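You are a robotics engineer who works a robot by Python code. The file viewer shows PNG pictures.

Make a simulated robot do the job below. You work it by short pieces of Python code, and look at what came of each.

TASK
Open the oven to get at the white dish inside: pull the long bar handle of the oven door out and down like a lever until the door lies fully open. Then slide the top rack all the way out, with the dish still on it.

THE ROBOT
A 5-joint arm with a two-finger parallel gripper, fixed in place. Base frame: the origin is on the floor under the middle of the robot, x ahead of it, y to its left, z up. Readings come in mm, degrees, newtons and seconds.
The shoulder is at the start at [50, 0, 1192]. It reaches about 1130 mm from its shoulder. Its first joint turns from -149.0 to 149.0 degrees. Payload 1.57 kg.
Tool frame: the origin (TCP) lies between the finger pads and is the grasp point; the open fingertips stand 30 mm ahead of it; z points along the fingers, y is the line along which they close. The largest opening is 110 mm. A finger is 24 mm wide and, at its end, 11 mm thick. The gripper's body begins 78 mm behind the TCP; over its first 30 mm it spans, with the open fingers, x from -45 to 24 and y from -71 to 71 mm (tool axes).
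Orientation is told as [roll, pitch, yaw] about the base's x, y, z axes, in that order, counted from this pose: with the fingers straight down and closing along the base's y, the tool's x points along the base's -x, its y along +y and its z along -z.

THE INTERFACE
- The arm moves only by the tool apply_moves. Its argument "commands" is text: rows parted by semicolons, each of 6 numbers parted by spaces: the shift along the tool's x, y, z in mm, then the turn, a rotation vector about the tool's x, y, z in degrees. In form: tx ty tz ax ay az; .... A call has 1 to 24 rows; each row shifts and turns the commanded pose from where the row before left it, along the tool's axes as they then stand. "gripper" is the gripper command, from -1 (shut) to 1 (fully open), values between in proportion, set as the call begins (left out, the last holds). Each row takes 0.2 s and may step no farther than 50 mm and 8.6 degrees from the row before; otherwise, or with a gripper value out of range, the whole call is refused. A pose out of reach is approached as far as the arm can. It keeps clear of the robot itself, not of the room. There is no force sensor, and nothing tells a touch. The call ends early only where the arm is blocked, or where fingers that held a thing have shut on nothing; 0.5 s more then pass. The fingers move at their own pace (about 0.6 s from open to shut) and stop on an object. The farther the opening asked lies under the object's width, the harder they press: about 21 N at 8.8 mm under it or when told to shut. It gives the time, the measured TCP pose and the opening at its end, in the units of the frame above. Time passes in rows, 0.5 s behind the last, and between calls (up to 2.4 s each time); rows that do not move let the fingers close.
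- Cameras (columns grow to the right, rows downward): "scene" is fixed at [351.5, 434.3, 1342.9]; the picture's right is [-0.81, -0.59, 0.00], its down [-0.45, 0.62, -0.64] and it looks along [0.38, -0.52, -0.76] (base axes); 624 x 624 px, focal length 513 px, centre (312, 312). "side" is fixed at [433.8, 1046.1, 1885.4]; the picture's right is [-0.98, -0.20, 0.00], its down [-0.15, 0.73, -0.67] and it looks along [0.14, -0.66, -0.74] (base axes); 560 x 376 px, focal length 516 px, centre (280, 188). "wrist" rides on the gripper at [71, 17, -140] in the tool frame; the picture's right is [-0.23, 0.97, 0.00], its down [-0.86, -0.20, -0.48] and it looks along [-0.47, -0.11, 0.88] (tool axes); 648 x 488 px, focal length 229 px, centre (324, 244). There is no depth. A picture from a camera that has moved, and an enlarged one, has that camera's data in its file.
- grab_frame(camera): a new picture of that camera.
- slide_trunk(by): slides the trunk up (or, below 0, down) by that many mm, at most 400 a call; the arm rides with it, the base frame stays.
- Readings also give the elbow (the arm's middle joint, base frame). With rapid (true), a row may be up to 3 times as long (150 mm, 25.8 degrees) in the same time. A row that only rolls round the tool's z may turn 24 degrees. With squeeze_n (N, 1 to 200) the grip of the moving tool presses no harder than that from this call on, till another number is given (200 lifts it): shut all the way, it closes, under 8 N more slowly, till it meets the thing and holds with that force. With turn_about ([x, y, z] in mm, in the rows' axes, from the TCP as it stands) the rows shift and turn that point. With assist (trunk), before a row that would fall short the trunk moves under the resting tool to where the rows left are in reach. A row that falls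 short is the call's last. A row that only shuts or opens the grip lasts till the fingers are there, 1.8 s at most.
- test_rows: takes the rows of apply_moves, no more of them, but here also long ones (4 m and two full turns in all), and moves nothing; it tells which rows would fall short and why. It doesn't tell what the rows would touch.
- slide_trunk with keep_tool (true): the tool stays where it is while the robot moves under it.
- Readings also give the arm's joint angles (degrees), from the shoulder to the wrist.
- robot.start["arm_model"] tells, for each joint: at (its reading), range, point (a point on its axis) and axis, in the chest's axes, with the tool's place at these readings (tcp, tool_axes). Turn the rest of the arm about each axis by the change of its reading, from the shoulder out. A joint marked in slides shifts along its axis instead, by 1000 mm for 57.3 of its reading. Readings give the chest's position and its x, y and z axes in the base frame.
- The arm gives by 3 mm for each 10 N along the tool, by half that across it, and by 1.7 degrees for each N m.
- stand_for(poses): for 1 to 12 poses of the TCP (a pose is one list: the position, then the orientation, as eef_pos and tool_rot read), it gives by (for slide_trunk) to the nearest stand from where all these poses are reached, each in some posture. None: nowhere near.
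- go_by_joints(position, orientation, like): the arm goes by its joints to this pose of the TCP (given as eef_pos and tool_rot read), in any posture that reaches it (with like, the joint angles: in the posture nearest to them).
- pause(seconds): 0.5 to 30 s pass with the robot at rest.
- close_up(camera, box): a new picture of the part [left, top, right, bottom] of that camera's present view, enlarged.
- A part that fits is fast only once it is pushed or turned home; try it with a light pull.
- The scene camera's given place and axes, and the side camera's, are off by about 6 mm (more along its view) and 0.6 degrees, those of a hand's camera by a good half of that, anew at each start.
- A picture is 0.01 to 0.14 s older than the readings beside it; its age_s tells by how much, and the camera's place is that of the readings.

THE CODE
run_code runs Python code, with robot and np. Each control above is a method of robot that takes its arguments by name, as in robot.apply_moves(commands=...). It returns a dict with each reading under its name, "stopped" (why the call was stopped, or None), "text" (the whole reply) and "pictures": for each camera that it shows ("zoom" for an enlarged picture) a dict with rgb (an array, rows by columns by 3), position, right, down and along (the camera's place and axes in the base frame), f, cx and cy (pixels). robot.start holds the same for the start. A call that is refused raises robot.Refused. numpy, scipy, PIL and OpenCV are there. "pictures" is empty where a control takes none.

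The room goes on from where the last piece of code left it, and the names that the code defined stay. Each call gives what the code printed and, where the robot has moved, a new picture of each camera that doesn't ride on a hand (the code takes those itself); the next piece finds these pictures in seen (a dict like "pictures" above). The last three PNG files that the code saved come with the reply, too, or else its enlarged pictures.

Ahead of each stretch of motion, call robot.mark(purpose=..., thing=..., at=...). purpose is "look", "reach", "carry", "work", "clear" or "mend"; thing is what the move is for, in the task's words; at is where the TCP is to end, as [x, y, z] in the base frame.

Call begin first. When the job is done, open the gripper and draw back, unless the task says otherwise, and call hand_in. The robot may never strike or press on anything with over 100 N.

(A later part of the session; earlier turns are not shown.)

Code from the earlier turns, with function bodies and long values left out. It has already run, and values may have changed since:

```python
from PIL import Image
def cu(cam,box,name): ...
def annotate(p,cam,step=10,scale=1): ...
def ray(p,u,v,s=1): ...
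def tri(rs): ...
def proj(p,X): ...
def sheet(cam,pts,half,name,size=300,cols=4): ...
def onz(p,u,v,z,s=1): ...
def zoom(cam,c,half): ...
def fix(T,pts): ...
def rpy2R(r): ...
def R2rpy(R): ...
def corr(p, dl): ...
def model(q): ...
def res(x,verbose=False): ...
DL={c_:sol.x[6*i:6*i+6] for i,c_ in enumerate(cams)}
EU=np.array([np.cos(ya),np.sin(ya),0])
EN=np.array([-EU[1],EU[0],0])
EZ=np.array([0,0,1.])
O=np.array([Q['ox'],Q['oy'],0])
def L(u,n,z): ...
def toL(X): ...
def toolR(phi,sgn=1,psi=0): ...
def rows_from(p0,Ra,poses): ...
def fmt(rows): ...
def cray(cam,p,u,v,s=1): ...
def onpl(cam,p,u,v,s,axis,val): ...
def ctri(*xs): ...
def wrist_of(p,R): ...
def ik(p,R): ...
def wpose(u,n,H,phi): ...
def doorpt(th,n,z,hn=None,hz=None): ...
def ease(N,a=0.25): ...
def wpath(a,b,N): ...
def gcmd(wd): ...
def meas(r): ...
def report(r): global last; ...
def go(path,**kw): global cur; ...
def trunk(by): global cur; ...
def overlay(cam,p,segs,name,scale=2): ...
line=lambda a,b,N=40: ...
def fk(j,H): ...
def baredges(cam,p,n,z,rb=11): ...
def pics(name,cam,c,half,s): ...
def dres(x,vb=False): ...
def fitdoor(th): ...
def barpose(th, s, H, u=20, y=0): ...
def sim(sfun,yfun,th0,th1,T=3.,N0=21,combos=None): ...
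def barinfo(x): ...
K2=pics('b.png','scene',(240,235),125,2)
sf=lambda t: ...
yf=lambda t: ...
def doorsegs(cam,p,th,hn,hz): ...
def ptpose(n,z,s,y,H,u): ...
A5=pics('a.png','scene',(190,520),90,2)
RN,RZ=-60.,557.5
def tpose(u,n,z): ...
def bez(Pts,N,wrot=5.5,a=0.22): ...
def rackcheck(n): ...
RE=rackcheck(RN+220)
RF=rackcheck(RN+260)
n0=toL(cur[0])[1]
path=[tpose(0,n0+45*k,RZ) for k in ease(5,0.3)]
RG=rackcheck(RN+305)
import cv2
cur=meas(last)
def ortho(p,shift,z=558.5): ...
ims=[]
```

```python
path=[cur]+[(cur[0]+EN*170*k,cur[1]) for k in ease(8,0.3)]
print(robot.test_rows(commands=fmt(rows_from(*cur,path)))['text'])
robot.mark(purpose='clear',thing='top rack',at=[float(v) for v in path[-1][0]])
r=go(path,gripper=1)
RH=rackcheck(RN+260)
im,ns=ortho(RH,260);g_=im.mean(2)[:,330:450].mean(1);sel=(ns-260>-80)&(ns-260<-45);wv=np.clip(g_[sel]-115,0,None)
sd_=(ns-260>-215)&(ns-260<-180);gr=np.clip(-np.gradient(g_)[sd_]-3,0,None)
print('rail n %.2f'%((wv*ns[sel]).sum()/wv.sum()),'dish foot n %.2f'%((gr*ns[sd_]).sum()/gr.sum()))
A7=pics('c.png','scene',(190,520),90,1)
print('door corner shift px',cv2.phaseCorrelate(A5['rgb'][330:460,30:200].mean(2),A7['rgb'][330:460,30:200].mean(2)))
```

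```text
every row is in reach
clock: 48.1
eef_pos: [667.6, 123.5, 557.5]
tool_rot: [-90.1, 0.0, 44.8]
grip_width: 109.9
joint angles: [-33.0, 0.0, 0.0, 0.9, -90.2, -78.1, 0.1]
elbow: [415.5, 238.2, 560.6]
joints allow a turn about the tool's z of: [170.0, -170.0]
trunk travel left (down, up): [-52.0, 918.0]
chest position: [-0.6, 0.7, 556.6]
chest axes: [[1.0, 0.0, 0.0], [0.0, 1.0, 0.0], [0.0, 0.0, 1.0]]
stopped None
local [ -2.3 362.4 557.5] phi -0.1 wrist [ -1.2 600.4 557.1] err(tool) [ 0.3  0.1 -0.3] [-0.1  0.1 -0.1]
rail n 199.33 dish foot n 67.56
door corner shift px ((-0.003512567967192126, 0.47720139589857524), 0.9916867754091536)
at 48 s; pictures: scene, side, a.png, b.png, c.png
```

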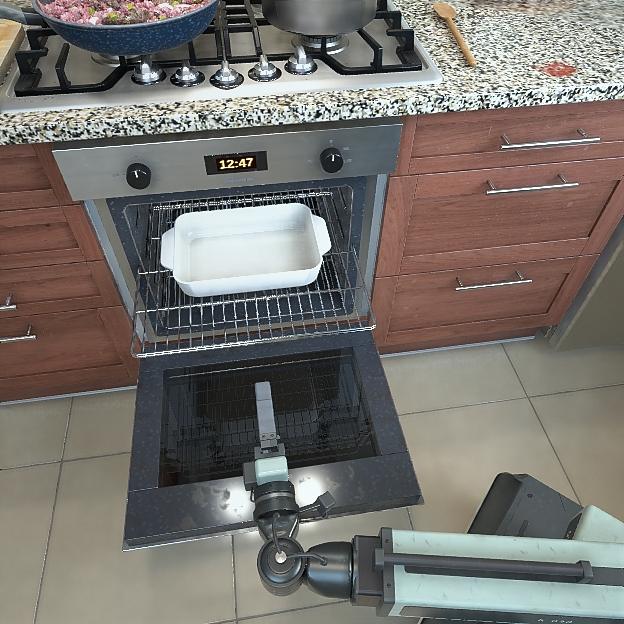

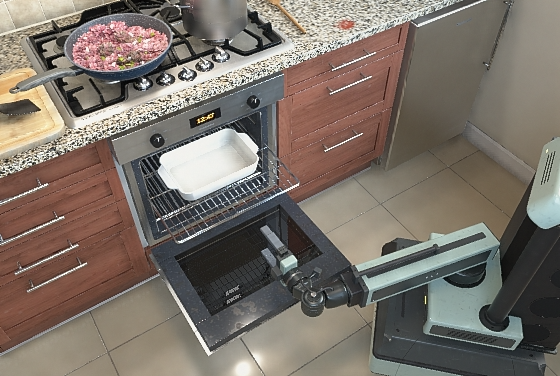

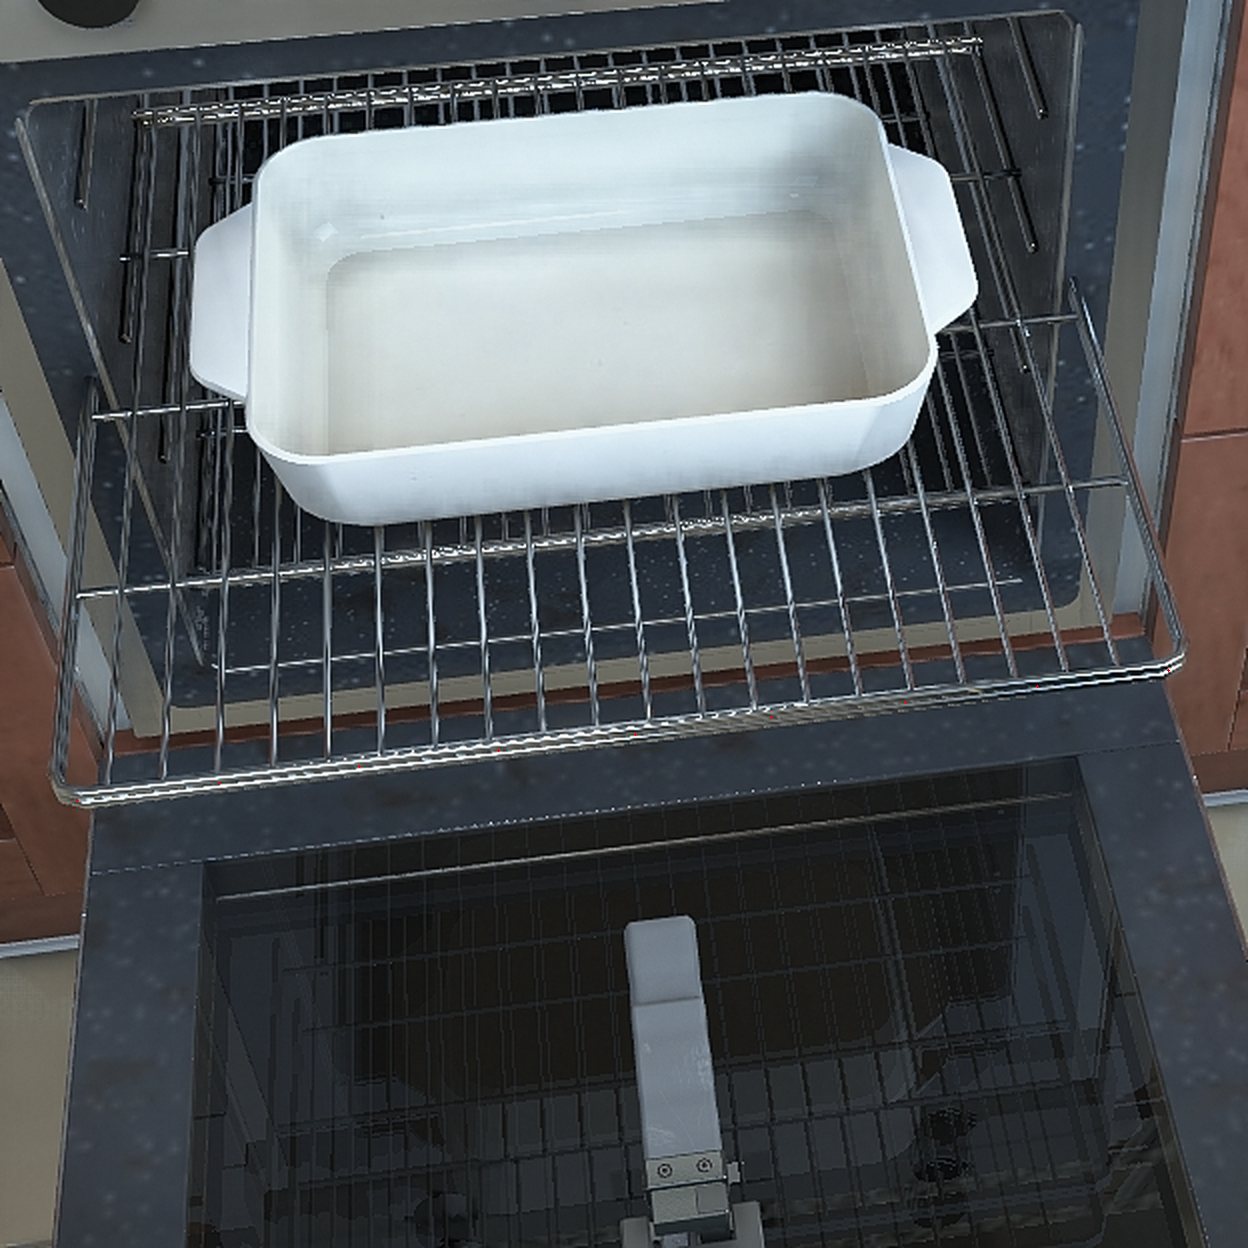

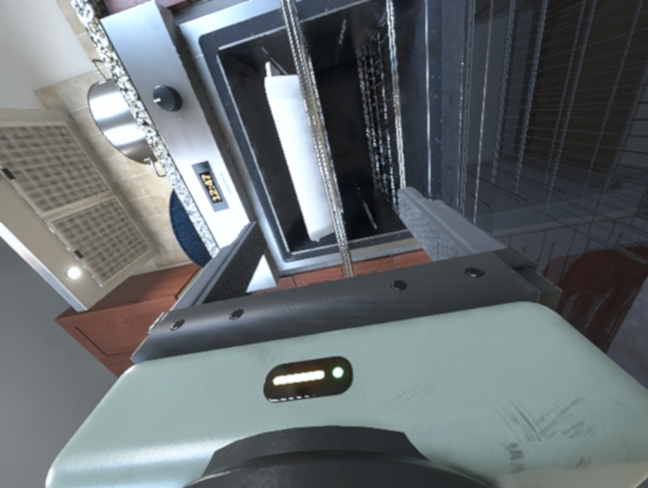

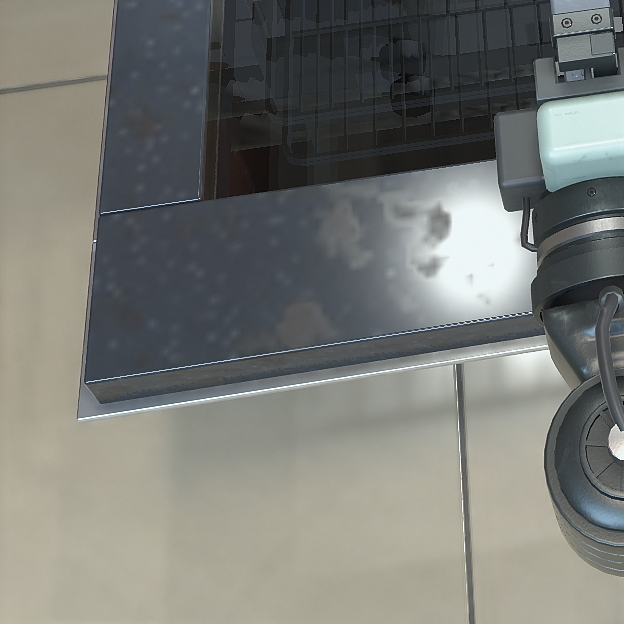

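Request:
hand_in()

```text
Handed in.
```

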